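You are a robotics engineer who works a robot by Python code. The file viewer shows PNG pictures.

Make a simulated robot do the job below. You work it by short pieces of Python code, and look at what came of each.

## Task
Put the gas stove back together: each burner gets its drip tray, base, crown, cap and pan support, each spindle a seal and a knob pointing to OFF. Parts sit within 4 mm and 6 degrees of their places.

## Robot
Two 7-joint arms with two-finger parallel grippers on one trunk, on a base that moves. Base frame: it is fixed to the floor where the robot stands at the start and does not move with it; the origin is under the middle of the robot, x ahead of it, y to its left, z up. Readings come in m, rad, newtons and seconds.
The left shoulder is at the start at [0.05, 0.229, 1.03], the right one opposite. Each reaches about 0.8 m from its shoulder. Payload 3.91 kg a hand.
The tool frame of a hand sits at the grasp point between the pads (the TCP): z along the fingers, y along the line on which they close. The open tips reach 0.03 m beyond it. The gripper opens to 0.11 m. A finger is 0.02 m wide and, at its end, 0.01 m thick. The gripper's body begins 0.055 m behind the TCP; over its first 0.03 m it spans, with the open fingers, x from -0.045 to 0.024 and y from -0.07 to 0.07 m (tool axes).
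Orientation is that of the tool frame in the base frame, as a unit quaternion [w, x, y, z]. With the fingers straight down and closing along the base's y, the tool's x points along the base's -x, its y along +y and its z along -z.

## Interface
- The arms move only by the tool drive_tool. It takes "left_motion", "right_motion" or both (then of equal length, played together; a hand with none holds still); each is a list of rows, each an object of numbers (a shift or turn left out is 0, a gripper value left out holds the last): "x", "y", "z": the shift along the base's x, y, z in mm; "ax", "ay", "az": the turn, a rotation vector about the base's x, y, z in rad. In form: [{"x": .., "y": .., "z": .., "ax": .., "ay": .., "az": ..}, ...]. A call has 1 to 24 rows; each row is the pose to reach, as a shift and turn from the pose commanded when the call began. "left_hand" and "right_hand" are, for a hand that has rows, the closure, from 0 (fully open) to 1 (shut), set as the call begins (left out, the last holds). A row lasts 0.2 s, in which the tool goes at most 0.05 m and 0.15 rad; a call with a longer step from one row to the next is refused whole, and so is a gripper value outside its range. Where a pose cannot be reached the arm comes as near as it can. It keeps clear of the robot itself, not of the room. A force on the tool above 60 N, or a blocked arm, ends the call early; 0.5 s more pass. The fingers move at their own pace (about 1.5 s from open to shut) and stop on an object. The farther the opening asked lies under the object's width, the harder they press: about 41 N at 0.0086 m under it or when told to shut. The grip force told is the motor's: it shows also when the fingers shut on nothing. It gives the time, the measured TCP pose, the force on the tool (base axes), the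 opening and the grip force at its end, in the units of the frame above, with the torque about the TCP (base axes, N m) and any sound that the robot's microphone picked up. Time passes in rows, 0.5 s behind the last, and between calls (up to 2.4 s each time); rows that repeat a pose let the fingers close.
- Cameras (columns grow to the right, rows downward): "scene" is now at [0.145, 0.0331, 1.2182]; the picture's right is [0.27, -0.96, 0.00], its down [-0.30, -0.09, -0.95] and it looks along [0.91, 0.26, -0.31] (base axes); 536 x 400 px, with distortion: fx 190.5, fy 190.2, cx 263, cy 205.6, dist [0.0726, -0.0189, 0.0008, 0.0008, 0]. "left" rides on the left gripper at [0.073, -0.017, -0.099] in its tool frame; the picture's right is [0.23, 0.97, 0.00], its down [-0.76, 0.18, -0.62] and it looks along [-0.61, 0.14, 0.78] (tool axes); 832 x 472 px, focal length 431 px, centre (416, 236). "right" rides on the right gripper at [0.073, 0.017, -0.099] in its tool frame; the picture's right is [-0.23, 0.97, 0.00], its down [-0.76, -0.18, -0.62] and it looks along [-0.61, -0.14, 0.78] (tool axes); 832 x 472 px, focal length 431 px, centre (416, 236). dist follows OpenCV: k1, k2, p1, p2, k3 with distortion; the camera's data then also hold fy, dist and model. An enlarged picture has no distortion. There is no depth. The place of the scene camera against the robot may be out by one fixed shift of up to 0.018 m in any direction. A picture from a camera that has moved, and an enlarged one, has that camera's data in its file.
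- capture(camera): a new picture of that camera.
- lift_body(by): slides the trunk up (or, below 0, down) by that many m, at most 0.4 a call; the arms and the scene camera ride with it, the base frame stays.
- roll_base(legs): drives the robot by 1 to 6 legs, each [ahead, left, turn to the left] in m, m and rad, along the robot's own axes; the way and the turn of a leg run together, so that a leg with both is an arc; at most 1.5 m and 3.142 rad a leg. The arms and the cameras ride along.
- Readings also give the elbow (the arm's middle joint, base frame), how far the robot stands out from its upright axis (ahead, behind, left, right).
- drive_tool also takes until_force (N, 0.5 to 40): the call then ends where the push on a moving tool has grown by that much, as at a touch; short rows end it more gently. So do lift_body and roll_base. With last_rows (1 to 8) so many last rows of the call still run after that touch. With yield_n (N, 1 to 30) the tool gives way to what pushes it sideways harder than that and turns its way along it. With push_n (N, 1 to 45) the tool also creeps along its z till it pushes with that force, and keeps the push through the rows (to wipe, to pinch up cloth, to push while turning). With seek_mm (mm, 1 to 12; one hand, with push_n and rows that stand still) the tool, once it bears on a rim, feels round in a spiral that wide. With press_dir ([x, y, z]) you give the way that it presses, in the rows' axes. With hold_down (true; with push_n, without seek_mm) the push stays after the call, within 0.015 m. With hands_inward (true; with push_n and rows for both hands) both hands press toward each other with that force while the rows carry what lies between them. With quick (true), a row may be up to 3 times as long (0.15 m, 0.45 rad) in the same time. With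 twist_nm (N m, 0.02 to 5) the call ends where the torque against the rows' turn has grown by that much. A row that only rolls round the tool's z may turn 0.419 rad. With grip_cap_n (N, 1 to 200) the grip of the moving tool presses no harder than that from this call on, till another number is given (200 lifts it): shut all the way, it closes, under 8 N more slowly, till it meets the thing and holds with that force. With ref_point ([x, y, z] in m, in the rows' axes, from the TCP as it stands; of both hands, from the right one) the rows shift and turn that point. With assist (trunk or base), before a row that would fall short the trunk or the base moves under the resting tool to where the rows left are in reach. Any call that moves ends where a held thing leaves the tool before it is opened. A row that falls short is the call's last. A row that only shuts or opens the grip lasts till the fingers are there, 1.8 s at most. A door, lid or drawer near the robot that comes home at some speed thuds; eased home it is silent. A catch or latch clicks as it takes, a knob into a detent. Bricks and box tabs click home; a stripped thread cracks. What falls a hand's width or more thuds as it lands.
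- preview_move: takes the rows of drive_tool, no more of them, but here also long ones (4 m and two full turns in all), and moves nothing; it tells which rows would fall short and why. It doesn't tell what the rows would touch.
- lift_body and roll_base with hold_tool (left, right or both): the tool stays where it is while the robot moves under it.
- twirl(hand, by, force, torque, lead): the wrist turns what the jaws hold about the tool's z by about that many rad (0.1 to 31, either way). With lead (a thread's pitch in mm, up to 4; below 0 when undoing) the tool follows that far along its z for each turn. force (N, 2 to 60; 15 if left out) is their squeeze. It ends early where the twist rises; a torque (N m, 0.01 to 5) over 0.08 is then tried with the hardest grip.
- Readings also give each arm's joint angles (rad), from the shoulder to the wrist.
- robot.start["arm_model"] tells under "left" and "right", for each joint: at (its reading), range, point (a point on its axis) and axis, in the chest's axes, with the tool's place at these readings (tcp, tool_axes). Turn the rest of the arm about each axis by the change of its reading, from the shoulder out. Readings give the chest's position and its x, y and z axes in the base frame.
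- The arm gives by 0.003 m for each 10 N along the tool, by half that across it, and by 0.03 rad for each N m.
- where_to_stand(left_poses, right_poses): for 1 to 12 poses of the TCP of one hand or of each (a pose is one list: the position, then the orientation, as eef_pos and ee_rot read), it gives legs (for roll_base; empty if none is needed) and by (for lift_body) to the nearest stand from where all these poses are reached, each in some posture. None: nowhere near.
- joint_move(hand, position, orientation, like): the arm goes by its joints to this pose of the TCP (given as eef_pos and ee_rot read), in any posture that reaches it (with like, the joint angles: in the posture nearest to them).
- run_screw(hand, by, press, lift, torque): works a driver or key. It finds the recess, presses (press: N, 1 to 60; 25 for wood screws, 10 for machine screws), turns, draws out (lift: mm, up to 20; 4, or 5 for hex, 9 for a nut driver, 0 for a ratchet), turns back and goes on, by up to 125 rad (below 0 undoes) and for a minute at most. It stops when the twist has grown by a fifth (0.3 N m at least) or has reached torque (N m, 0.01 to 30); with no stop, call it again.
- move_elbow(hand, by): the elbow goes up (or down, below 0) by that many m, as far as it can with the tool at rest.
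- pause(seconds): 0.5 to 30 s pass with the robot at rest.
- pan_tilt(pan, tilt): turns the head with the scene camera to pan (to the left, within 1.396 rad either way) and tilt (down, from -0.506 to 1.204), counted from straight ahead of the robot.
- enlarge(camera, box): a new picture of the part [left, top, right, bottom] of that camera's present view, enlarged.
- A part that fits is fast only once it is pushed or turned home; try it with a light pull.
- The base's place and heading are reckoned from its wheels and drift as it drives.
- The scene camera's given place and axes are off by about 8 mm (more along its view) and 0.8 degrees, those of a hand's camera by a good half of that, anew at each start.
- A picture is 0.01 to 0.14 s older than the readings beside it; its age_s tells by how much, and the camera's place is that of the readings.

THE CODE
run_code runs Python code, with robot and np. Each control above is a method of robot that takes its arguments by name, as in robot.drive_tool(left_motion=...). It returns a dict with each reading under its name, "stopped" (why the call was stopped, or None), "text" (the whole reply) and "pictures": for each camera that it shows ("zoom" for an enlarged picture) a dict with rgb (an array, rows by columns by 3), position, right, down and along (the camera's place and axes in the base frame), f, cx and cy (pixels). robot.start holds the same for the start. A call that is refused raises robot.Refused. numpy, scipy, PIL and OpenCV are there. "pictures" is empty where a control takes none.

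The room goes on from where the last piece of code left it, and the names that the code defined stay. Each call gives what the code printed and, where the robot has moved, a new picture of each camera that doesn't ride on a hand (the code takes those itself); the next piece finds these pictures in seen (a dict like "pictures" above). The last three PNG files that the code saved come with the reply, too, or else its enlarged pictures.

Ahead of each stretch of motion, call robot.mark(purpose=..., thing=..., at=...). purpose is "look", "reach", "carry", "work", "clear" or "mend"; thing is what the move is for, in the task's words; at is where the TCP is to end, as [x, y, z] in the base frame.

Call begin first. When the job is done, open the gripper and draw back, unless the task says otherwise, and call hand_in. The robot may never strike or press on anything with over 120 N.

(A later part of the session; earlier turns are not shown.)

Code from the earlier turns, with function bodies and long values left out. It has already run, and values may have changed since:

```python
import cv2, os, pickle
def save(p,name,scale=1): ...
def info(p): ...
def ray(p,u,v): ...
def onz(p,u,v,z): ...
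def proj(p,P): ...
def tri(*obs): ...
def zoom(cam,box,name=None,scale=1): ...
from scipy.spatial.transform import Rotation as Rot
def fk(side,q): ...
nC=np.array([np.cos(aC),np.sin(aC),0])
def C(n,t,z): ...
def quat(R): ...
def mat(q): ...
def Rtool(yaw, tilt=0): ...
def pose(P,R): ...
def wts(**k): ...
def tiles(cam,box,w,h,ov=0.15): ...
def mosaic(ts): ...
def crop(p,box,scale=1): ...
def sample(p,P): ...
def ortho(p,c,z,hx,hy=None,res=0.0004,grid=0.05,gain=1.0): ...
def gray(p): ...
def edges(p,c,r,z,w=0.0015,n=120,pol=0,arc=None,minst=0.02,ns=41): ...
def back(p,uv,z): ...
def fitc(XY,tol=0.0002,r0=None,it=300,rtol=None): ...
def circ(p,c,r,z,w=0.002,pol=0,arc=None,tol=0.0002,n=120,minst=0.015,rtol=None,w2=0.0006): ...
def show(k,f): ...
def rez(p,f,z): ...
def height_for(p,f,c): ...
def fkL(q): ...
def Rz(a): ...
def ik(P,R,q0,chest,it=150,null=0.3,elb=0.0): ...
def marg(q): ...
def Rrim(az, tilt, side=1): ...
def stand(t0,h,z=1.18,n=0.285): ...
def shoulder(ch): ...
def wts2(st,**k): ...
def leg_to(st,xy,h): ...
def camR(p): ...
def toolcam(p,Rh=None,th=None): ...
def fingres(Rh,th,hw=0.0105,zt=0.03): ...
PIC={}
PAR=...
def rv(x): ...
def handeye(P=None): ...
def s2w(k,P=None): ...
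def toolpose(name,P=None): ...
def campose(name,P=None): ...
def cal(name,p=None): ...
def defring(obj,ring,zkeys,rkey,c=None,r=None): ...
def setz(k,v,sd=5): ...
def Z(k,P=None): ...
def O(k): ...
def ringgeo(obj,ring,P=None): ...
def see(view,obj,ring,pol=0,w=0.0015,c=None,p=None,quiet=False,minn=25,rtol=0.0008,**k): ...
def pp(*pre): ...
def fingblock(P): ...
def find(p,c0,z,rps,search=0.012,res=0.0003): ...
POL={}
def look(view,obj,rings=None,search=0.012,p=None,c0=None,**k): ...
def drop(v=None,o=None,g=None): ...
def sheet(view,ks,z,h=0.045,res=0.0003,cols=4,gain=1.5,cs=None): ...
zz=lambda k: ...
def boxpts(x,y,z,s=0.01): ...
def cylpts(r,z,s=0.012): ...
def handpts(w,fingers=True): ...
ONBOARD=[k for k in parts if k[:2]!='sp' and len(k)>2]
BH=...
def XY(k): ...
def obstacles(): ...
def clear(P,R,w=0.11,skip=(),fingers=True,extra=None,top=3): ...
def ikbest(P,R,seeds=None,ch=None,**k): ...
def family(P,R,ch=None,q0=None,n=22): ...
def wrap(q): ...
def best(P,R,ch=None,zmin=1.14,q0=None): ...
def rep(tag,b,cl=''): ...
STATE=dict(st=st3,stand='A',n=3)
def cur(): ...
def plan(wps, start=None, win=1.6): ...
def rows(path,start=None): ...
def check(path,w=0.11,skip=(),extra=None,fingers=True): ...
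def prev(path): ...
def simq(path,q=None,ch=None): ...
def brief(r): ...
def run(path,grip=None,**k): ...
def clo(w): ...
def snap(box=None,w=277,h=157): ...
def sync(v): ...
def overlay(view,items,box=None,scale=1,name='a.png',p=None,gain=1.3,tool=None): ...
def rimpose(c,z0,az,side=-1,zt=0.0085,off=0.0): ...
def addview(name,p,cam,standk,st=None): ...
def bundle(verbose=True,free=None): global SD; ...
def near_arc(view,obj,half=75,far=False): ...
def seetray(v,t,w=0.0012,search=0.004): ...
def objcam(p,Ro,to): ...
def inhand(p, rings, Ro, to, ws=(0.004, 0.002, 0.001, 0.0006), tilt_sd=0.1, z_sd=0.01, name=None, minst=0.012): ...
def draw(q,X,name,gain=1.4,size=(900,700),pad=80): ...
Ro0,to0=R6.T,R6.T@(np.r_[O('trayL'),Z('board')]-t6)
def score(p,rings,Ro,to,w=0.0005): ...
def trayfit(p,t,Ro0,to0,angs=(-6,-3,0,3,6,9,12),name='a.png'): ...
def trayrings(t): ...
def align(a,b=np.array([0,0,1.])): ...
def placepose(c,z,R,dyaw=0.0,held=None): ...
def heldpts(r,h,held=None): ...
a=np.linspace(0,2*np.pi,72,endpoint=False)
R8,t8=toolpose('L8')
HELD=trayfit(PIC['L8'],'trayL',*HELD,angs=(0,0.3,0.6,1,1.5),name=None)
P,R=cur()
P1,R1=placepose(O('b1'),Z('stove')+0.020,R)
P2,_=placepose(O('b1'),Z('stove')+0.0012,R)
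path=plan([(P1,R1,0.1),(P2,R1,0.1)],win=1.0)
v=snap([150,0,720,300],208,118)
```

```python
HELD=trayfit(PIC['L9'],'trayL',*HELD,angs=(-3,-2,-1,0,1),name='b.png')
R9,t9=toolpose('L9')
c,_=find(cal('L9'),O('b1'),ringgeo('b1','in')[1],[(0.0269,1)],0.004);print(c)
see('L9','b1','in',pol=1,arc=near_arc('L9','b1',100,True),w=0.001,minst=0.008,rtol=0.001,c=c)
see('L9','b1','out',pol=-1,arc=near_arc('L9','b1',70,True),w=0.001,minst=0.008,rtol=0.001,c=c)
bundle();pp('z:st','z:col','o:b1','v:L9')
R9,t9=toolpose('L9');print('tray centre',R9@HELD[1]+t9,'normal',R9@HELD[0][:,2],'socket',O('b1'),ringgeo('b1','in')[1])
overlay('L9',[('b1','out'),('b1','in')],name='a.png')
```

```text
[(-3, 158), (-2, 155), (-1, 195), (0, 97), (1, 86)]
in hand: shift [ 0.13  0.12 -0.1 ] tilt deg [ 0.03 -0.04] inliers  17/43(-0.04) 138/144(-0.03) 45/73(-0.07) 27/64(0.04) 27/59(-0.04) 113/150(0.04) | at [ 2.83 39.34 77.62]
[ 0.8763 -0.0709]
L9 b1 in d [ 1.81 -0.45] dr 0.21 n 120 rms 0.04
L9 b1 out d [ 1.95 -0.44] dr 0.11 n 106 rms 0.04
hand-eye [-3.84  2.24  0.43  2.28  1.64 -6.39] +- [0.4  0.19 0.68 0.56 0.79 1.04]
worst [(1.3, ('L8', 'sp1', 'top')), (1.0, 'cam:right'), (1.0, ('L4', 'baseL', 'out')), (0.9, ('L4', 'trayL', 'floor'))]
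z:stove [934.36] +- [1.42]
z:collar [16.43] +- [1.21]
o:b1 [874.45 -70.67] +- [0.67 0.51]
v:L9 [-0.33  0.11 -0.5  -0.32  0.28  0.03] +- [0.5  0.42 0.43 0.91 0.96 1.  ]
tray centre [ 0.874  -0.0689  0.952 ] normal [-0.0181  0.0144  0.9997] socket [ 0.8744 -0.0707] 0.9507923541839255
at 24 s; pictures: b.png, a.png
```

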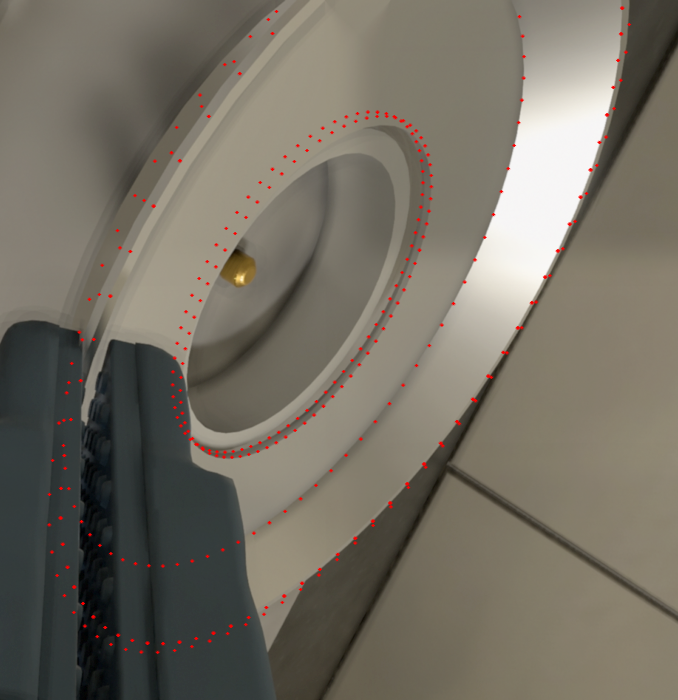

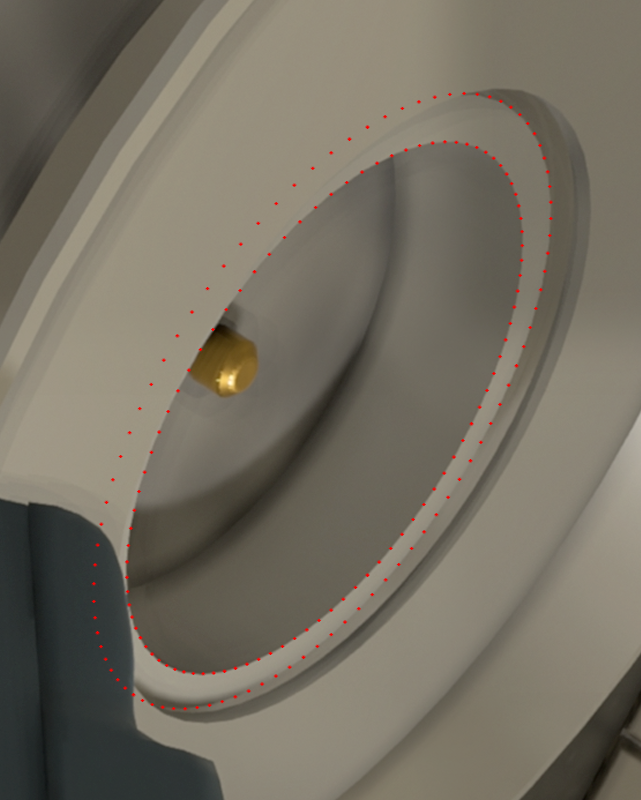

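```python
def dense_score(p,rings,Ro,to,cache={}):
    q=objcam(p,Ro,to); a=np.arctan2(q['position'][1],q['position'][0])
    if '_gx' not in p:
        g=cv2.GaussianBlur(gray(p),(0,0),1.2); p['_gx']=cv2.Sobel(g,cv2.CV_32F,1,0)/8;p['_gy']=cv2.Sobel(g,cv2.CV_32F,0,1)/8
    s=0
    for r,z,pol,h in rings:
        th=np.linspace(0,2*np.pi,60) if h is None else a+(0 if h>0 else np.pi)+np.radians(np.linspace(-abs(h),abs(h),60))
        uv=proj(q,np.c_[r*np.cos(th),r*np.sin(th),0*th+z]).astype(np.float32); t=np.gradient(uv,axis=0);t/=np.linalg.norm(t,axis=1)[:,None]
        gx=cv2.remap(p['_gx'],uv[None,:,0],uv[None,:,1],cv2.INTER_LINEAR)[0];gy=cv2.remap(p['_gy'],uv[None,:,0],uv[None,:,1],cv2.INTER_LINEAR)[0]
        n=np.linalg.norm(gx*t[:,1:]-gy*t[:,:1],axis=1);m=np.sqrt((gx**2+gy**2).sum(1))
        s+=((n/(m+1e-6))**8*m/(m+0.015)).mean()
    return s
from scipy.optimize import minimize
def trayfit(p,t,Ro0,to0,angs=np.arange(-3,4.1,0.25),name='a.png',dz=(-1,0,1),dy=(-0.8,0,0.8)):
    piv=np.array([0,0,0.026]);rg=trayrings(t)
    def H_(x):
        Q=rv(np.radians(x[:3])); return Q@Ro0,piv+Q@(to0-piv)+np.array([0,x[3],x[4]])*1e-3
    C_=[np.array([a,b,0,y,z]) for a in angs for b in (-1,0,1) for y in dy for z in dz]
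    S=[dense_score(p,rg,*H_(x)) for x in C_]; out=[]
    for i in np.argsort(S)[::-1][:6]:
        o=minimize(lambda x:-dense_score(p,rg,*H_(x)),C_[i],method='Nelder-Mead',options=dict(initial_simplex=C_[i]+np.vstack([np.zeros(5),0.35*np.eye(5)]),maxfev=350))
        out.append((-o.fun,o.x))
    out.sort(key=lambda o:-o[0]); print([round(float(o[0]),2) for o in out],np.round(out[0][1],2))
    return inhand(p,rg,*H_(out[0][1]),ws=(0.0005,),name=name,minst=0.006,tilt_sd=0.01,z_sd=0.001)
H8=trayfit(PIC['L8'],'trayL',Ro0,to0,name=None)
H9=trayfit(PIC['L9'],'trayL',*H8,name='b.png')
for H_,(R_,t_) in ((H8,toolpose('L8')),(H9,toolpose('L9'))): print('tray centre',R_@H_[1]+t_,'normal',R_@H_[0][:,2],'socket',O('b1'),ringgeo('b1','in')[1])
```

```text
[3.55, 3.55, 3.53, 3.53, 3.52, 3.48] [ 1.97 -0.02 -0.23 -0.89 -0.82]
in hand: shift [-0.14 -0.15  0.03] tilt deg [0.08 0.1 ] inliers  122/150(-0.01) 148/150(-0.11) 103/122(-0.07) 66/88(0.00) 37/81(0.01) 71/150(0.09) | at [ 1.32 39.37 79.83]
[3.24, 3.21, 3.21, 3.2, 3.18, 3.06] [-1.11 -0.23 -0.    0.67  2.17]
in hand: shift [-0.17 -0.35  0.14] tilt deg [0.03 0.15] inliers  95/145(-0.03) 113/150(-0.07) 106/133(-0.06) 46/87(0.08) 63/92(-0.03) 87/88(0.06) | at [ 1.09 40.87 80.87]
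tray centre [ 0.8742 -0.0702  0.9602] normal [0.0111 0.0016 0.9999] socket [ 0.8744 -0.0707] 0.9507923541839255
tray centre [ 0.8777 -0.07    0.9506] normal [-0.0175  0.0006  0.9998] socket [ 0.8744 -0.0707] 0.9507923541839255
at 24 s; pictures: b.png
```

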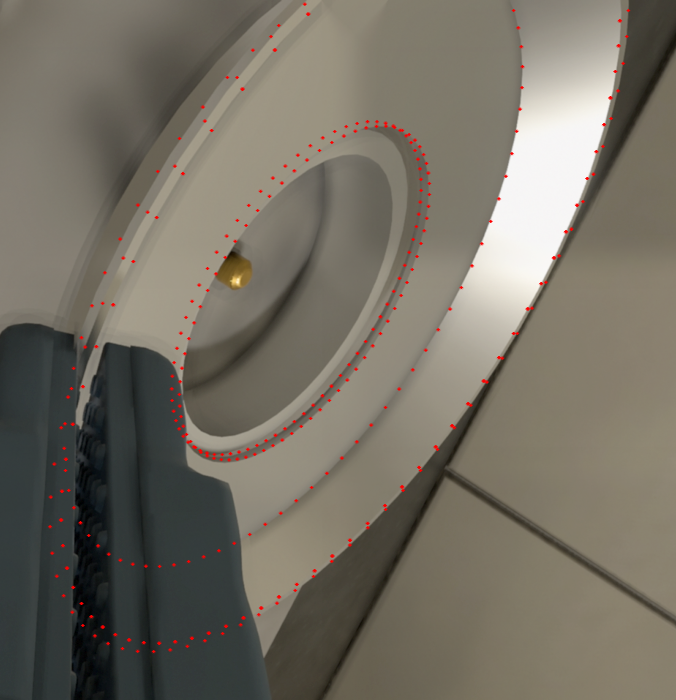

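```python
def enh(im,lo=1,hi=99):
    g=im.astype(np.float32);a,b=np.percentile(g,[lo,hi]);return ((g-a)/(b-a)*255).clip(0,255).astype(np.uint8)
zt=ringgeo('b1','in')[1]
im=ortho(cal('L9'),O('b1'),zt+0.002,0.045,res=0.0001,grid=0.01)
g=cv2.createCLAHE(6,(4,4)).apply(cv2.cvtColor(im,cv2.COLOR_RGB2GRAY)); save(np.dstack([g]*3),'a.png')
R9,t9=toolpose('L9');print(R9@H8[1]+t9,R9@H8[0][:,2],campose('L9')[1])
f=circ(cal('L9'),O('b1')+[0.002,0],0.0319,zt+0.002,w=0.002,arc=near_arc('L9','b1',100,True),minst=0.005,rtol=0.0005,pol=1);show('hole top far',f)
```

```text
[ 0.8758 -0.0701  0.9504] [0.0009 0.0037 1.    ] [ 0.7046 -0.0333  1.0435]
hole top far c [ 0.8779 -0.0702] r 31.83 z 0.9528 n 106 rms 0.08
at 24 s; pictures: a.png
```

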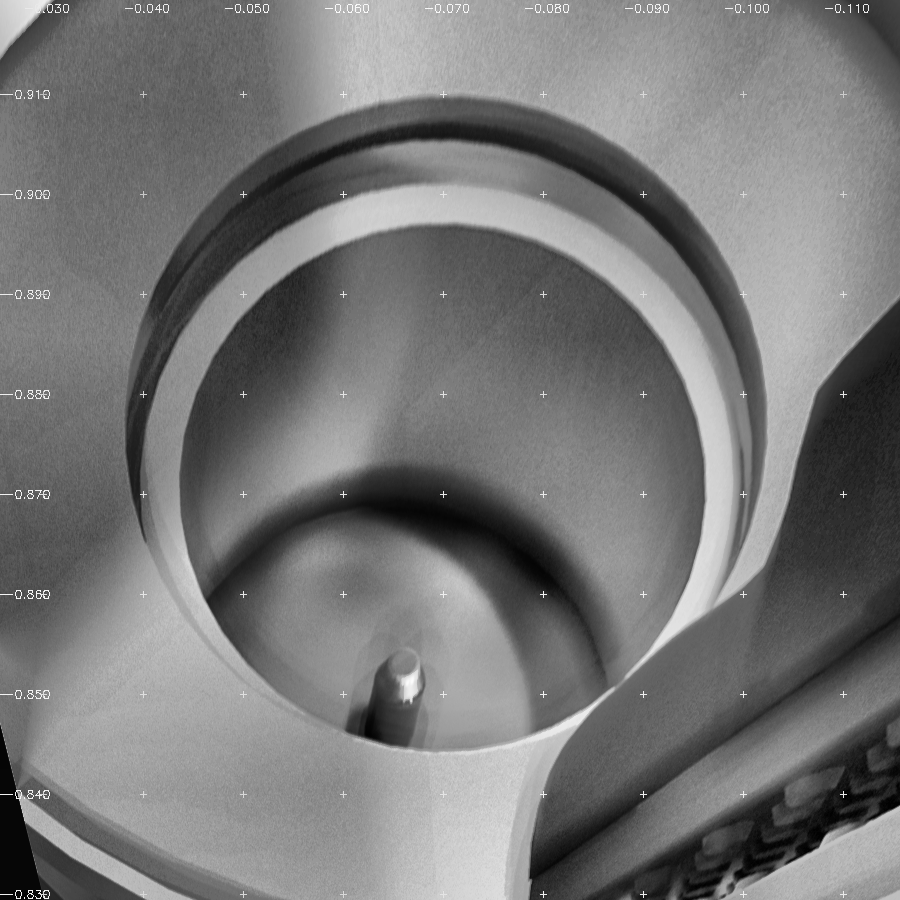

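```python
HELD=H8
sync('L9');P,R=cur()
d=np.array([-0.0019,-0.0005,0])
path=[(P+d*0.6+[0,0,0.0004],R),(P+d+[0,0,0.0004],R),(P+d+[0,0,-0.001],R),(P+d+[0,0,-0.003],R),(P+d+[0,0,-0.007],R),(P+d+[0,0,-0.011],R),(P+d+[0,0,-0.0145],R)]
r=run(path,until_force=3)
v=snap([150,0,720,300],208,118); save(crop(PIC[v],[0,0,*PIC[v]['rgb'].shape[1::-1]],0.5),'a.png')
```

```text
stopped None | pos [0.7911, -0.0869, 0.968] F [-0.6, -0.5, -0.3] T [-0.01, 0.04, 0.03] w 0.0023 gf 41.3
   q [-1.016, 2.485, 0.604, 2.077, 1.192, -1.449, 0.991] elbow [0.7684, 0.0911, 1.3001] chest [0.2769, 0.0972, 1.1805] t 26.0
   >> left joints allow a turn about the tool's z of: [4.014, -2.094]
   off aim mm [-1.3  0.5  0.6] mrad [ 0.2 -5.3 -2.5]
view L10 (1200, 2280, 3)
at 26 s; pictures: scene, a.png
```

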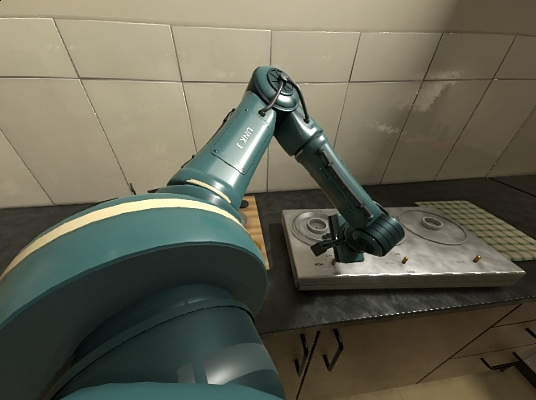

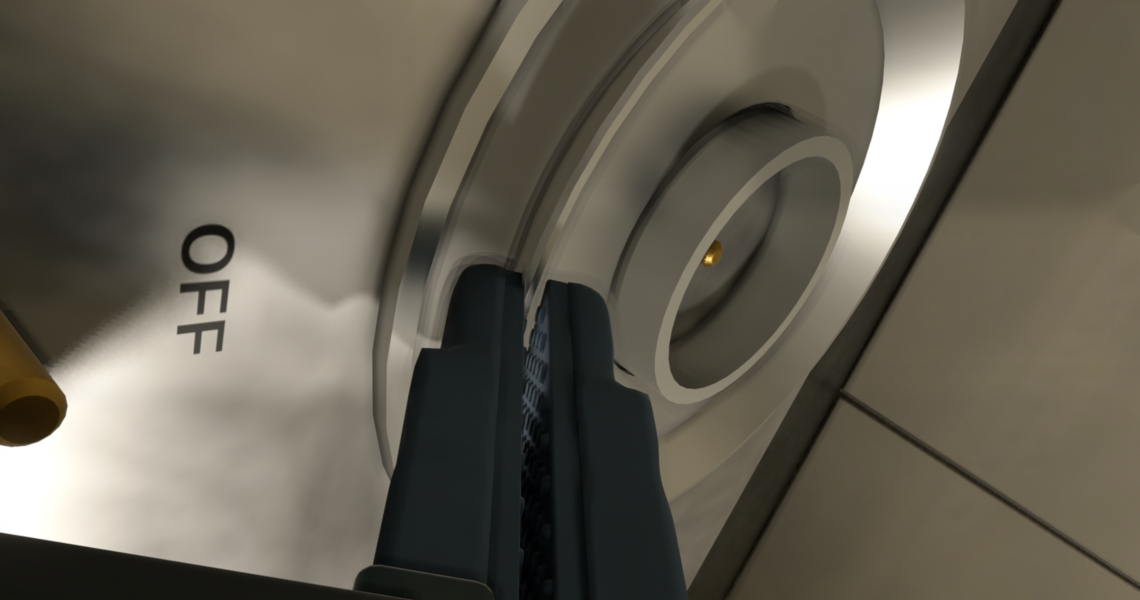

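```python
look('L10','b1',search=0.003,minst=0.008,w=0.001);bundle();sync('L10')
P,R=cur(); print('tray bottom above stove',((R@HELD[1]+P)[2]-Z('stove'))*1e3)
BH['b1']=[(.031,.017),(.069,.014)]
Pg,Rg=rimpose(O('trayM'),Z('board'),np.radians(187),-1,zt=0.0089,off=0.0011)
pre=Pg-0.024*Rg[:,2]+[0,0,0.002]
out=P-0.02*R[:,2]
path=plan([(out,R,0.3),(out+[0,0.01,0.04],R,0.7),(pre+[-0.0,-0.1,0.12],Rg),(pre+[0,0,0.06],Rg),(pre,Rg,0.6)])
check(path,0.007); q1=simq(path)
Pp,Rp=rimpose(O('b3'),Z('stove')+0.028,np.radians(130),-1)
carry=plan([(Pg+[0,0,0.11],Rg),(Pp+[0,0,0.03],Rp),(Pp,Rp)],(Pg,Rg)); simq(carry,q1)
for q,el in sorted(family(Pg,Rg,q0=q1),key=lambda f:f[0][0])[::4]:
    if el[2]>1.1 and marg(q).min()>0: print(np.round(q,2),round(el[2],2),end=' '); simq(carry,q)
```

```text
L10 b1 out d [ 1.52 -0.48] dr 0.39 n 107 rms 0.07
L10 b1 in d [ 1.5  -0.44] dr 0.34 n 120 rms 0.05
hand-eye [-3.82  2.28  0.42  2.45  1.66 -6.14] +- [0.39 0.18 0.66 0.52 0.79 1.  ]
worst [(1.4, ('L8', 'sp1', 'top')), (1.0, 'cam:right'), (1.0, ('L4', 'baseL', 'out')), (0.9, ('L4', 'trayL', 'floor'))]
tray bottom above stove 1.5721527130615476
14 rows; nearest [('b1', (0, 1)), ('stove', (4, 1)), ('trayM', (20, 14)), ('board', (21, 14)), ('sp1', (24, 1))]
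model: end q [-0.78  0.49  0.87  2.39  0.34 -1.47 -0.65] margin 0.03 lowest elbow 0.98 err 0.000
model: end q [-1.15  2.57  0.81  1.19  1.4  -0.65 -0.45] margin 0.00 lowest elbow 0.98 err 0.146
at 26 s; pictures: none, as the robot has not moved
```

```python
def chest():
    s=STATE['st']; return (np.array(s['chest position']),s['robot x, y, heading'][2])
def fkW(q,ch=None):
    cp,h=ch or chest();Rc=Rz(h);t,R,pts,ax=fkL(q);return Rc@t+cp,Rc@R,pts@Rc.T+cp
def armclear(pts):
    out=[]
    X=np.vstack([np.linspace(pts[1],pts[3],8)[3:],np.linspace(pts[3],pts[5],8)])
    for k,c,r,h,z0 in obstacles():
        a=np.linalg.norm(X[:,:2]-c,axis=1)-r;b=X[:,2]-z0-h
        out.append((float(np.hypot(np.maximum(a,0),np.maximum(b,0)).min())-0.06,k))
    out.append((float(1.195-(X@nC).max())-0.06,'wall'))
    d,k=min(out);return k,round(d*1e3)
def jcheck(q0,q1,w=0.11,extra=None,verbose=False,skip=()):
    path=[];ac=[]
    for s in np.linspace(0,1,21):
        P,R,pts=fkW(q0+(q1-q0)*s);path.append((P,R));ac.append(armclear(pts))
        if verbose: print(np.round(P,3),np.round(R[:,2],2),np.round(pts[3],2))
    check(path,w,extra=extra,skip=skip);print('   arm',min(ac,key=lambda a:a[1]),'lowest tcp %.3f'%min(p[0][2] for p in path))
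def postures(P,R,q0=None,step=3,zmin=1.1):
    F=[(wrap(q),el) for q,el in family(P,R,chest(),q0,n=30) if el[2]>zmin and q[3]>0]
    F=[f for f in F if marg(f[0]).min()>0.02]
    return sorted(F,key=lambda f:f[0][0])
Pg,Rg=rimpose(O('trayM'),Z('board'),np.radians(195),-1,zt=0.0089,off=0.0011)
pre=Pg-0.024*Rg[:,2]+[0,0,0.002]
carry=plan([(Pg+[0.01,-0.02,0.11],Rg),(Pp+[0,0,0.03],Rp),(Pp,Rp)],(Pg,Rg))
for q,el in postures(Pg,Rg)[::3]: print(np.round(q,2),round(el[2],2),end=' '); simq(carry,q)
up=plan([(out,R,0.3),(out+[0.0,0.0,0.06],R,0.7)]); qu=simq(up)
for q,el in postures(pre+[0,0,0.06],Rg)[::4]:
    print(np.round(q,2),round(el[2],2)); jcheck(qu,q,0.007)
```

```text
[-0.73  2.48 -0.73  2.29  0.17 -0.77  1.75] 1.35 model: end q [-1.15  2.57  0.81  1.19  1.4  -0.65 -0.45] margin 0.00 lowest elbow 1.28 err 0.146
[-0.43  2.25 -0.79  2.29  0.33 -0.85  1.33] 1.34 model: end q [-1.15  2.57  0.81  1.19  1.4  -0.65 -0.45] margin 0.00 lowest elbow 1.28 err 0.146
[-0.04  2.07 -0.98  2.29  0.42 -0.96  0.99] 1.31 model: end q [-1.15  2.57  0.81  1.19  1.4  -0.65 -0.45] margin 0.00 lowest elbow 1.28 err 0.146
[ 0.4   1.98 -1.27  2.29  0.46 -1.06  0.75] 1.28 model: end q [ 1.13  0.41 -0.85  1.13  0.56 -1.24 -0.96] margin 0.26 lowest elbow 1.05 err 0.000
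[ 0.86  1.95 -1.61  2.29  0.47 -1.14  0.57] 1.24 model: end q [ 1.26  0.49 -1.13  1.13  0.73 -1.15 -0.83] margin 0.40 lowest elbow 1.10 err 0.000
[ 1.16  1.97 -1.83  2.29  0.46 -1.19  0.45] 1.22 model: end q [ 1.38  0.52 -1.35  1.13  0.87 -1.08 -0.75] margin 0.45 lowest elbow 1.13 err 0.000
[ 1.61  2.06 -2.14  2.29  0.44 -1.29  0.25] 1.16 model: end q [ 1.53  0.53 -1.66  1.13  1.03 -0.96 -0.65] margin 0.45 lowest elbow 1.17 err 0.000
model: end q [-0.87  2.43  0.72  2.13  1.33 -1.59  0.86] margin 0.09 lowest elbow 1.30 err 0.000
[-0.14  2.5  -0.91  2.44  0.52 -0.72  1.16] 1.42
21 rows; nearest [('b1', (38, 10)), ('stove', (48, 12)), ('sp1', (53, 6)), ('trayM', (71, 21)), ('crownM', (78, 21))]
   arm ('sp1', 130) lowest tcp 0.985
[ 0.34  2.27 -1.07  2.44  0.69 -0.97  0.69] 1.36
21 rows; nearest [('b1', (64, 1)), ('trayM', (71, 21)), ('sp1', (75, 1)), ('stove', (76, 1)), ('crownM', (78, 21))]
   arm ('sp1', 162) lowest tcp 0.985
[ 0.92  2.14 -1.4   2.44  0.72 -1.22  0.37] 1.27
21 rows; nearest [('b1', (64, 1)), ('trayM', (71, 21)), ('sp1', (75, 1)), ('stove', (76, 1)), ('crownM', (78, 21))]
   arm ('supp', 136) lowest tcp 0.985
[ 1.38  2.13 -1.69  2.44  0.69 -1.38  0.17] 1.21
21 rows; nearest [('b1', (64, 1)), ('trayM', (71, 21)), ('supp', (74, 20)), ('sp1', (75, 1)), ('stove', (76, 1))]
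   arm ('supp', 107) lowest tcp 0.985
[ 1.98  2.24 -2.03  2.44  0.59 -1.6  -0.12] 1.1
21 rows; nearest [('supp', (60, 19)), ('b1', (64, 1)), ('trayM', (71, 21)), ('sp1', (75, 1)), ('stove', (76, 1))]
   arm ('supp', 69) lowest tcp 0.985
at 26 s; pictures: none, as the robot has not moved
```

```python
robot.mark(purpose='clear',thing='large drip tray',at=[float(x) for x in out+[0,0,0.05]])
r=run([(P-[0,0,0.0006],R)],grip=clo(0.007))
P,R=cur(); out=P-0.016*R[:,2]
up=plan([(out,R,0.25),(out+[0.0,0.0,0.05],R,0.7)],win=1.0); r=run(up)
v=snap([150,0,720,300],208,118); save(crop(PIC[v],[0,0,*PIC[v]['rgb'].shape[1::-1]],0.4),'a.png')
def jmove(P,R,like):
    r=robot.joint_move(hand='left',position=[float(x) for x in P],orientation=quat(R),like=[float(x) for x in like])
    STATE['st']=r;brief(r);Pm,Rm=np.array(r['left_eef_pos']),mat(r['left_ee_rot'])
    print('   off aim mm',np.round((Pm-P)*1e3,1),'mrad',np.round(Rot.from_matrix(Rm@R.T).as_rotvec()*1e3,1))
    STATE['pose']=(Pm,Rm) if r['stopped'] else (0.5*(Pm+P),R); return r
def qnow(): return np.array(STATE['st']['left_joint angles'])
tgt=pre+[0,0,0.03]
q=min(postures(tgt,Rg),key=lambda f:abs(f[0][0]-1.25))[0];print(q);jcheck(qnow(),q,0.007)
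```

```text
stopped None | pos [0.7915, -0.0877, 0.9664] F [-0.1, -0.2, -0.3] T [0.0, 0.02, 0.01] w 0.0061 gf 0.0
   q [-1.019, 2.485, 0.604, 2.075, 1.19, -1.447, 0.993] elbow [0.7684, 0.0911, 1.3001] chest [0.2769, 0.0973, 1.1805] t 26.6
   >> left joints allow a turn about the tool's z of: [4.014, -2.094]
   off aim mm [-0.  -0.7 -0.2] mrad [-1.3 -0.8 -0.6]
stopped None | pos [0.7798, -0.0878, 1.0268] F [0.2, -0.7, -0.3] T [0.02, 0.0, 0.01] w 0.0061 gf 0.0
   q [-0.89, 2.443, 0.693, 2.121, 1.307, -1.55, 0.892] elbow [0.7648, 0.1161, 1.3254] chest [0.2778, 0.0988, 1.1803] t 27.9
   >> left joints allow a turn about the tool's z of: [3.84, -2.094]
   off aim mm [-0.9  1.5 -1.3] mrad [ 1.7  1.2 -2.3]
view L11 (1200, 2280, 3)
[ 1.1926  2.0733 -1.6844  2.4152  0.5983 -1.2902  0.3355]
21 rows; nearest [('trayM', (43, 21)), ('b1', (49, 1)), ('board', (51, 21)), ('crownM', (57, 21)), ('stove', (60, 1))]
   arm ('supp', 104) lowest tcp 0.955
at 28 s; pictures: scene, a.png
```

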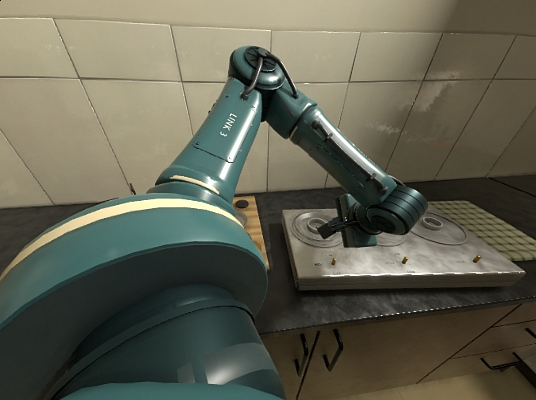

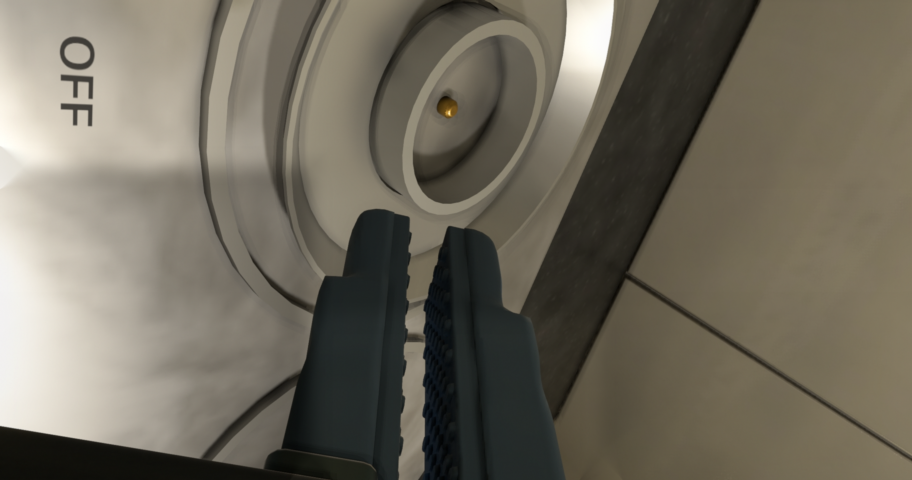

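```python
look('L11','b1',search=0.003,minst=0.008,w=0.001,quiet=True)
robot.mark(purpose='reach',thing='medium drip tray',at=[float(x) for x in Pg])
r=jmove(tgt,Rg,q)
v=snap([150,0,720,300],208,118)
seetray(v,'trayM',search=0.006);bundle();pp('o:trayM','r:trayM','v:'+v)
overlay(v,[('trayM','in'),('trayM','floor'),('trayM','hole')])
```

```text
stopped None | pos [0.857, 0.2084, 0.956] F [-1.0, -0.1, 0.6] T [0.01, 0.02, -0.01] w 0.0061 gf 0.1
   q [1.171, 2.07, -1.672, 2.416, 0.597, -1.288, 0.346] elbow [0.6643, 0.4398, 1.2295] chest [0.2777, 0.0989, 1.1801] t 32.3
   off aim mm [-0.9 -1.6  1.4] mrad [ 2.9 -1.1 -1.8]
view L12 (1200, 2280, 3)
L12 trayM hole d [-0.98 -0.02] dr -0.08 n 120 rms 0.03
L12 trayM floor d [-1.03 -0.16] dr -0.12 n 94 rms 0.09
L12 trayM in d [-1.09 -0.17] dr -0.15 n 69 rms 0.07
hand-eye [-3.88  2.27  0.61  2.41  1.9  -6.41] +- [0.38 0.18 0.63 0.48 0.76 0.94]
worst [(1.3, ('L8', 'sp1', 'top')), (1.0, 'cam:right'), (1.0, ('L4', 'baseL', 'out')), (0.9, ('L4', 'trayL', 'floor'))]
o:trayM [953.02 235.63] +- [0.72 0.5 ]
r:trayMhole [25.9] +- [0.06]
v:L12 [ 0.56  0.12  0.04  0.47 -0.67 -0.01] +- [0.4  0.42 0.35 0.79 0.77 0.99]
at 32 s; pictures: scene, a.png
```

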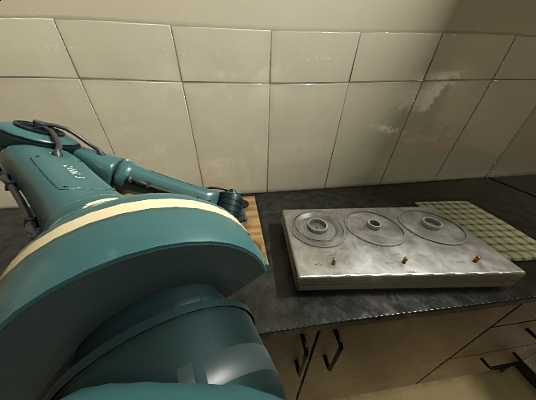

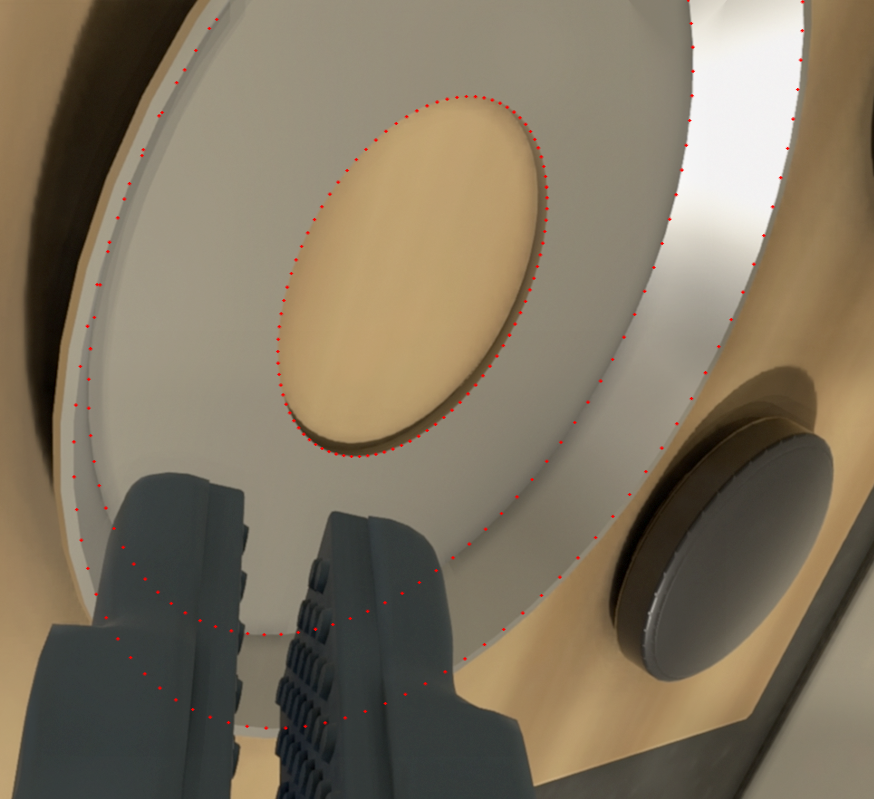

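```python
def thumb(v,name='a.png',s=0.4): save(crop(PIC[v],[0,0,*PIC[v]['rgb'].shape[1::-1]],s),name)
def quick(v,objs=()):
    bundle(False,free=lambda k:k=='v:'+v or k in ['o:'+o for o in objs])
def pinch_tray(t,az,wide=0.0061):
    G=lambda:rimpose(O(t),Z('board'),np.radians(az),-1,zt=0.0089,off=wide/2-0.0025)
    Pg,Rg=G(); path=plan([(Pg-0.024*Rg[:,2],Rg,0.6),(Pg-0.012*Rg[:,2],Rg,0.25)],win=1.0); check(path,wide); run(path)
    v=snap([300,0,720,300],208,118); seetray(v,t,search=0.004); quick(v,[t]); sync(v)
    Pg,Rg=G(); P,R=cur(); print('to go, tool axes',np.round(R.T@(Pg-P)*1e3,1))
    d=Pg-P; lat=d-(d@R[:,2])*R[:,2]
    r=run([(P+lat+0.25*(d-lat),R),(P+lat+0.6*(d-lat),R),(P+lat+0.88*(d-lat),R),(Pg,R)],until_force=5)
    v=snap([300,0,720,300],208,118); seetray(v,t,search=0.004); quick(v); sync(v)
    P,R=cur(); print('left over, tool axes',np.round(R.T@(Pg-P)*1e3,1)); return v,Pg
sync('L12'); v,Pg=pinch_tray('trayM',195); thumb(v)
```

```text
4 rows; nearest [('trayM', (6, 4)), ('board', (9, 4)), ('crownM', (19, 4)), ('supp', (75, 4))]
stopped None | pos [0.8639, 0.2124, 0.9114] F [-0.8, 0.0, 0.8] T [0.0, 0.01, 0.01] w 0.0061 gf 0.0
   q [1.131, 1.988, -1.798, 2.334, 0.464, -1.211, 0.473] elbow [0.6865, 0.4225, 1.2205] chest [0.2777, 0.0989, 1.1801] t 33.4
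   >> left joints allow a turn about the tool's z of: [4.887, -3.316]
   off aim mm [-1.   0.4 -1.7] mrad [-4.7 -2.6  2.9]
view L13 (1200, 1680, 3)
L13 trayM hole d [0.87 0.12] dr -0.01 n 120 rms 0.04
L13 trayM floor d [ 0.72 -0.02] dr 0.13 n 93 rms 0.12
L13 trayM in d [1.35 0.15] dr 0.50 n 72 rms 0.07
to go, tool axes [-0.5  1.5 11.1]
stopped None | pos [0.8723, 0.2143, 0.9038] F [-1.0, -0.3, 0.2] T [-0.04, -0.01, -0.01] w 0.0061 gf 0.0
   q [1.126, 1.967, -1.808, 2.292, 0.457, -1.185, 0.478] elbow [0.6906, 0.4206, 1.2207] chest [0.2777, 0.0988, 1.1801] t 34.7
   >> left joints allow a turn about the tool's z of: [4.887, -3.316]
   off aim mm [-0.2  0.2 -0.3] mrad [ 1.   2.9 -1.6]
view L14 (1200, 1680, 3)
L14 trayM hole d [-0.5   0.61] dr -0.09 n 120 rms 0.04
L14 trayM floor d [-0.36  0.47] dr -0.23 n 97 rms 0.14
L14 trayM in d [-0.36  0.68] dr 0.02 n 70 rms 0.08
left over, tool axes [ 0.4  0.4 -0. ]
at 35 s; pictures: scene, a.png
```

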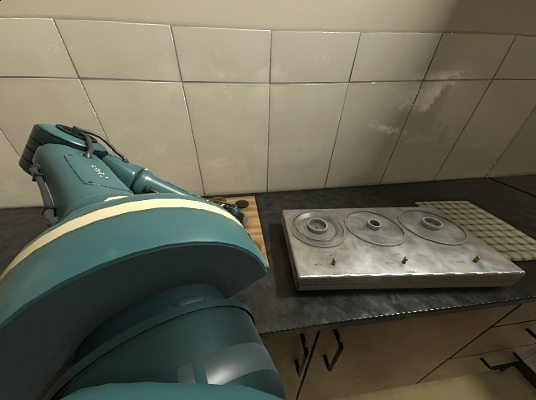

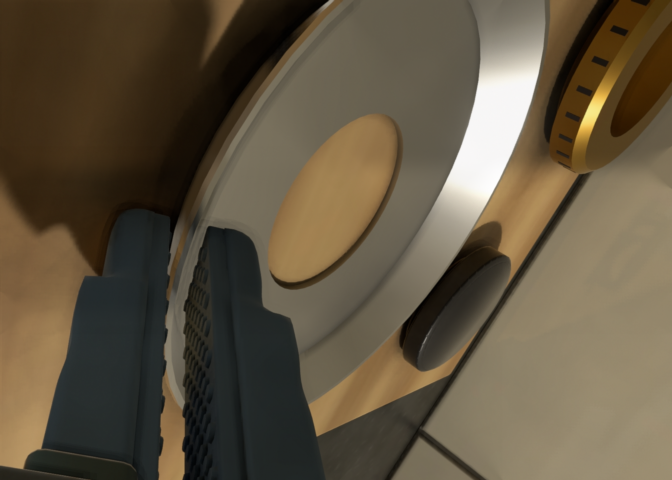

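```python
def sag(H,deg=2.2):
    piv=np.array([0,0,0.026]);Q=rv([np.radians(deg),0,0]); return Q@H[0],piv+Q@(H[1]-piv)+[0,-0.0006,-0.0008]
def held_from(v,obj,z):
    R,t=toolpose(v); return R.T,R.T@(np.r_[O(obj),z]-t)
H0=held_from(v,'trayM',Z('board'));HELD=sag(H0)
P,R=cur()
Ph,Rp=placepose(O('b3'),Z('stove')+0.028,R,np.radians(130-195))
Pa=P+[0.0008,0,0]
ONBOARD.remove('trayM')
path=plan([(P+[0,0,0.025],R,0.4),(P+[0.02,-0.03,0.10],R,0.8),(np.array([0.875,-0.12,1.02]),Rz(np.radians(-45))@R,0.85),(Ph+[0,0,0.022],Rp,0.85),(Ph,Rp,0.4)])
check(path,0.003,extra=heldpts(0.069,0.014)); full=path+plan([(Ph-[0,0,0.028],Rp)],path[-1]); simq(full); pr=prev(full); print(clear(Ph-[0,0,0.027],Rp,0.007))
if 'every row is in reach' in pr['text']:
    r=run([(P+R@[0,0.0004,0.0008],R)],grip=1.0)
    robot.mark(purpose='carry',thing='medium drip tray',at=[float(x) for x in Ph-[0,0,0.027]])
    r=run(path)
    v=snap([0,0,720,300],208,118); thumb(v)
```

```text
21 rows; nearest [('board', (1, 1)), ('crownM', (15, 1)), ('knobA', (21, 1)), ('capL', (26, 2)), ('stove', (28, 21))]
model: end q [ 1.31  0.52 -1.35  1.14  0.78 -1.01 -0.69] margin 0.54 lowest elbow 1.11 err 0.000
preview: every row is in reach
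[('stove', 0), ('b3', 28), ('b2', 40)]
stopped None | pos [0.8745, 0.2142, 0.9055] F [0.0, 0.7, 0.1] T [0.04, -0.03, 0.03] w 0.0023 gf 41.0
   q [1.126, 1.967, -1.803, 2.29, 0.463, -1.185, 0.471] elbow [0.6906, 0.4206, 1.2207] chest [0.2775, 0.0988, 1.1801] t 35.3
   >> left joints allow a turn about the tool's z of: [4.887, -3.316]
   off aim mm [1.4 0.4 2. ] mrad [ 3.9  0.5 -3. ]
stopped None | pos [0.8579, -0.3692, 0.99] F [0.4, 0.3, -0.1] T [0.02, 0.03, -0.03] w 0.0022 gf 41.3
   q [1.363, 0.536, -1.361, 1.159, 0.822, -1.049, -0.696] elbow [0.7645, 0.032, 1.1271] chest [0.2778, 0.0985, 1.1794] t 39.9
   >> left joints allow a turn about the tool's z of: [2.443, -4.712]
   off aim mm [-2.2 -1.1 -3.3] mrad [0.4 5.  4.3]
view L15 (1200, 2880, 3)
at 40 s; pictures: scene, a.png
```

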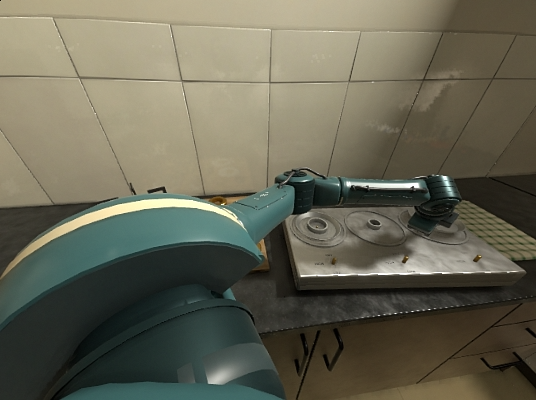

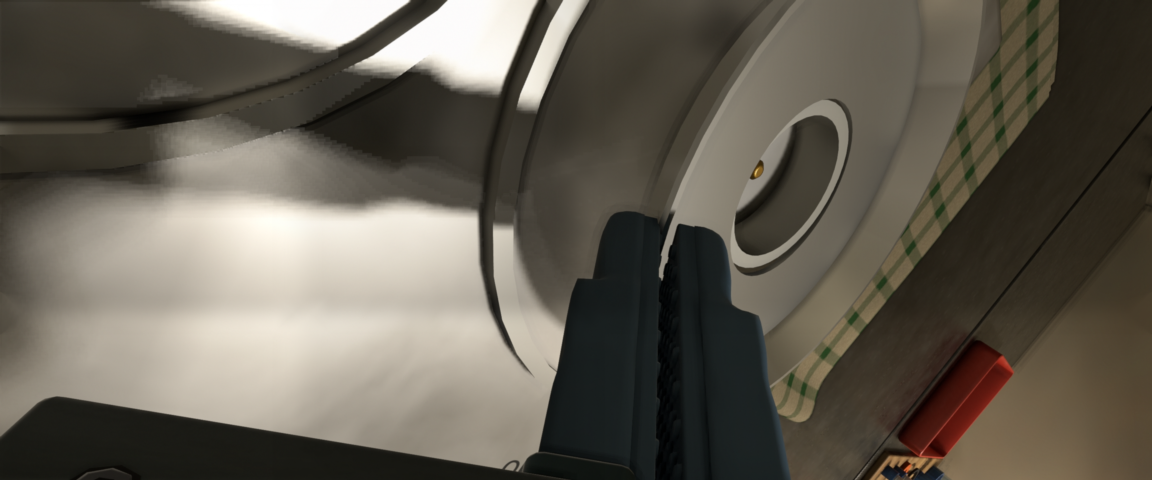

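```python
H=trayfit(PIC[v],'trayM',*H0,angs=np.arange(0,14,0.3),name='b.png',dz=(-1,0.5,2))
c,_=find(cal(v),O('b3'),ringgeo('b3','in')[1],[(ringgeo('b3','in')[2],1),(ringgeo('b3','out')[2],-1)],0.008);print(c-O('b3'))
see(v,'b3','in',pol=1,arc=near_arc(v,'b3',100,True),w=0.001,rtol=0.001,c=c)
see(v,'b3','out',pol=-1,arc=near_arc(v,'b3',90,True),w=0.001,rtol=0.001,c=c)
bundle();pp('z:st','z:col','o:b3','v:'+v)
R_,t_=toolpose(v);print('tray centre',R_@H[1]+t_,'normal',R_@H[0][:,2],'socket',O('b3'),ringgeo('b1','in')[1],'tool',t_)
overlay(v,[('b3','out'),('b3','in')],name='a.png')
```

```text
[3.09, 2.59, 2.57, 2.55, 2.49, 2.42] [ 5.02  0.4  -0.4  -1.21  2.18]
in hand: shift [-0.25  0.15  0.13] tilt deg [-0.13  0.07] inliers  94/150(0.09) 33/137(-0.02) 64/121(0.02) 64/92(-0.01) 49/88(-0.04) 87/115(-0.03) | at [ 1.4  36.45 84.16]
[-0.0003 -0.0027]
L15 b3 in d [-0.32 -2.42] dr 0.22 n 120 rms 0.03
L15 b3 out d [-0.27 -2.67] dr 0.18 n 120 rms 0.04
hand-eye [-3.77  2.26  0.35  2.24  1.85 -5.91] +- [0.33 0.17 0.57 0.43 0.71 0.86]
worst [(1.4, ('L8', 'sp1', 'top')), (1.0, ('L14', 'trayM', 'floor')), (1.0, 'cam:right'), (1.0, ('L4', 'baseL', 'out'))]
z:stove [934.81] +- [1.34]
z:collar [16.42] +- [1.21]
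o:b3 [ 913.6  -431.94] +- [0.59 0.79]
v:L15 [ 0.43  0.47 -0.81  0.27  0.14  0.09] +- [0.52 0.59 0.39 0.97 0.94 1.  ]
tray centre [ 0.914  -0.4318  0.9515] normal [ 0.0391 -0.0399  0.9984] socket [ 0.9136 -0.4319] 0.9512267633709396 tool [ 0.8588 -0.3684  0.9884]
at 40 s; pictures: b.png, a.png
```

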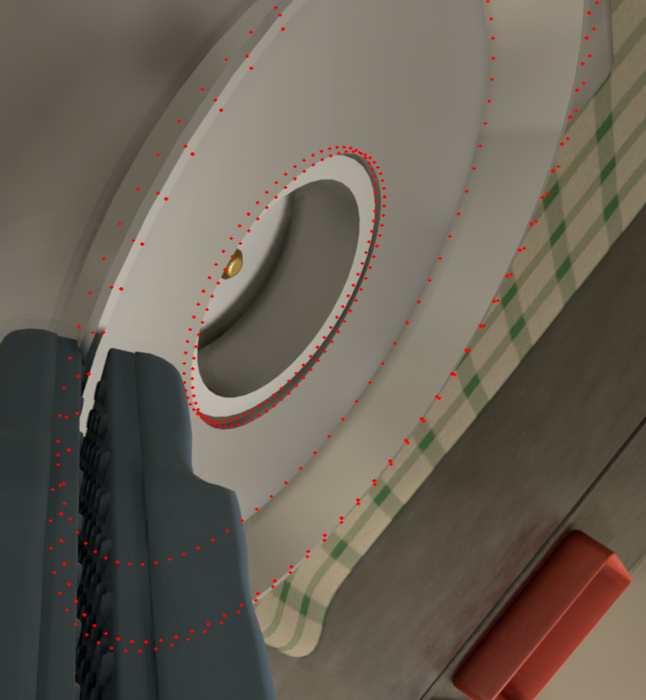

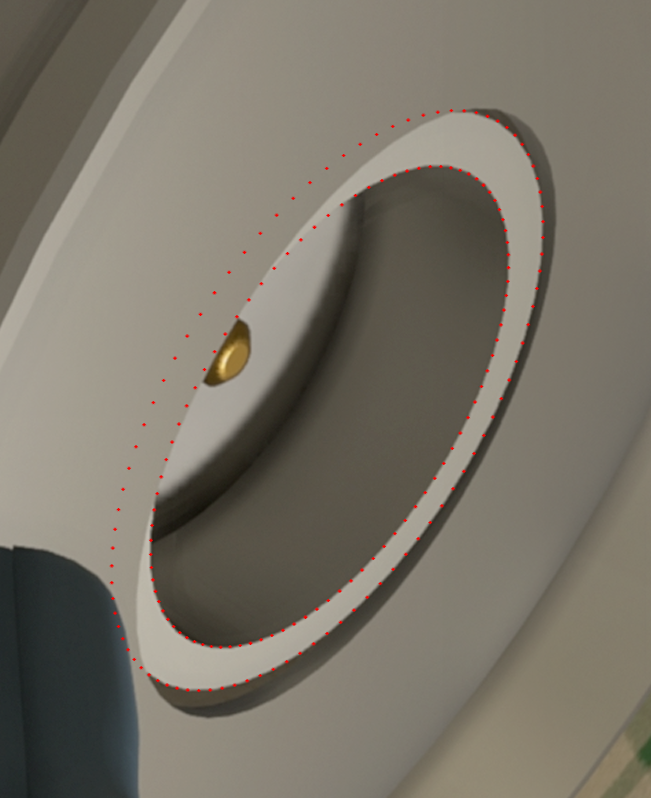

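```python
HELD=H;sync(v);P,R=cur()
P1,R1=placepose(O('b3'),Z('stove')+0.0125,R);P2,_=placepose(O('b3'),Z('stove')+0.0012,R)
print(clear(P2,R1,0.007),P1-P)
path=plan([(P1,R1,0.1),(P2,R1,0.1)],win=1.0)
r=run(path,until_force=3.5)
v=snap([150,0,720,300],208,118); thumb(v)
```

```text
[('stove', 2), ('b3', 30), ('sp2', 37)] [-0.0017  0.0012 -0.009 ]
stopped None | pos [0.8591, -0.3661, 0.9715] F [0.6, 0.0, 0.2] T [0.01, 0.03, 0.01] w 0.0022 gf 40.8
   q [1.335, 0.562, -1.407, 1.204, 0.744, -0.984, -0.611] elbow [0.7639, 0.04, 1.1169] chest [0.2778, 0.0985, 1.1794] t 42.0
   >> left joints allow a turn about the tool's z of: [2.793, -4.712]
   off aim mm [2.  1.1 3.3] mrad [ 0.5 -1.2 -2.4]
view L16 (1200, 2280, 3)
at 42 s; pictures: scene, a.png
```

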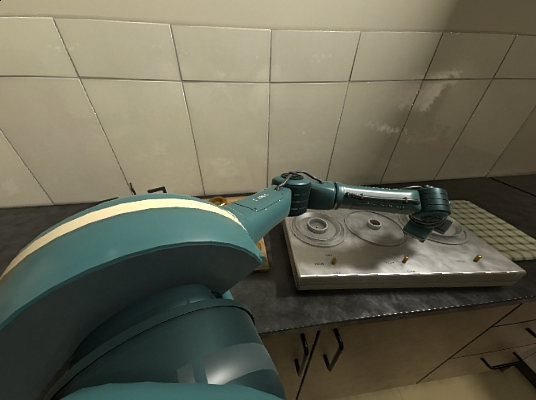

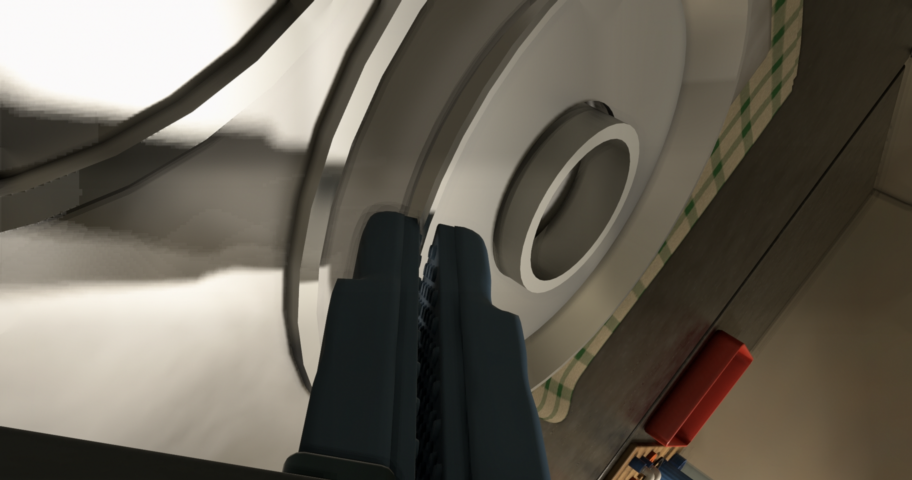

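```python
look(v,'b3',search=0.005,w=0.001);quick(v);R_,t_=toolpose(v);print(t_,'tray bottom',((R_@HELD[1]+t_)[2]-Z('stove'))*1e3)
r=robot.pause(seconds=1.0);STATE['st']=r;brief(r)
v=snap([400,0,720,230],208,118);look(v,'b3',search=0.005,w=0.001);quick(v);R_,t_=toolpose(v);print(t_,'tray bottom',((R_@HELD[1]+t_)[2]-Z('stove'))*1e3);thumb(v,s=0.3)
```

```text
L16 b3 out d [-0.19  0.57] dr -0.15 n 120 rms 0.05
L16 b3 in d [-0.17  0.59] dr -0.06 n 118 rms 0.05
[ 0.8584 -0.3655  0.9718] tray bottom 4.80652826928496
stopped None | pos [0.8588, -0.3662, 0.9719] F [0.5, -0.3, -1.0] T [0.04, 0.04, -0.02] w 0.0022 gf 41.4
   q [1.337, 0.56, -1.405, 1.204, 0.744, -0.986, -0.611] elbow [0.7639, 0.04, 1.1169] chest [0.2778, 0.0985, 1.1794] t 43.0
view L17 (919, 1279, 3)
L17 b3 out d [-0.18  0.55] dr -0.15 n 119 rms 0.04
L17 b3 in d [-0.16  0.56] dr -0.06 n 118 rms 0.05
[ 0.8581 -0.3656  0.9722] tray bottom 5.135658870551008
at 43 s; pictures: scene, a.png
```

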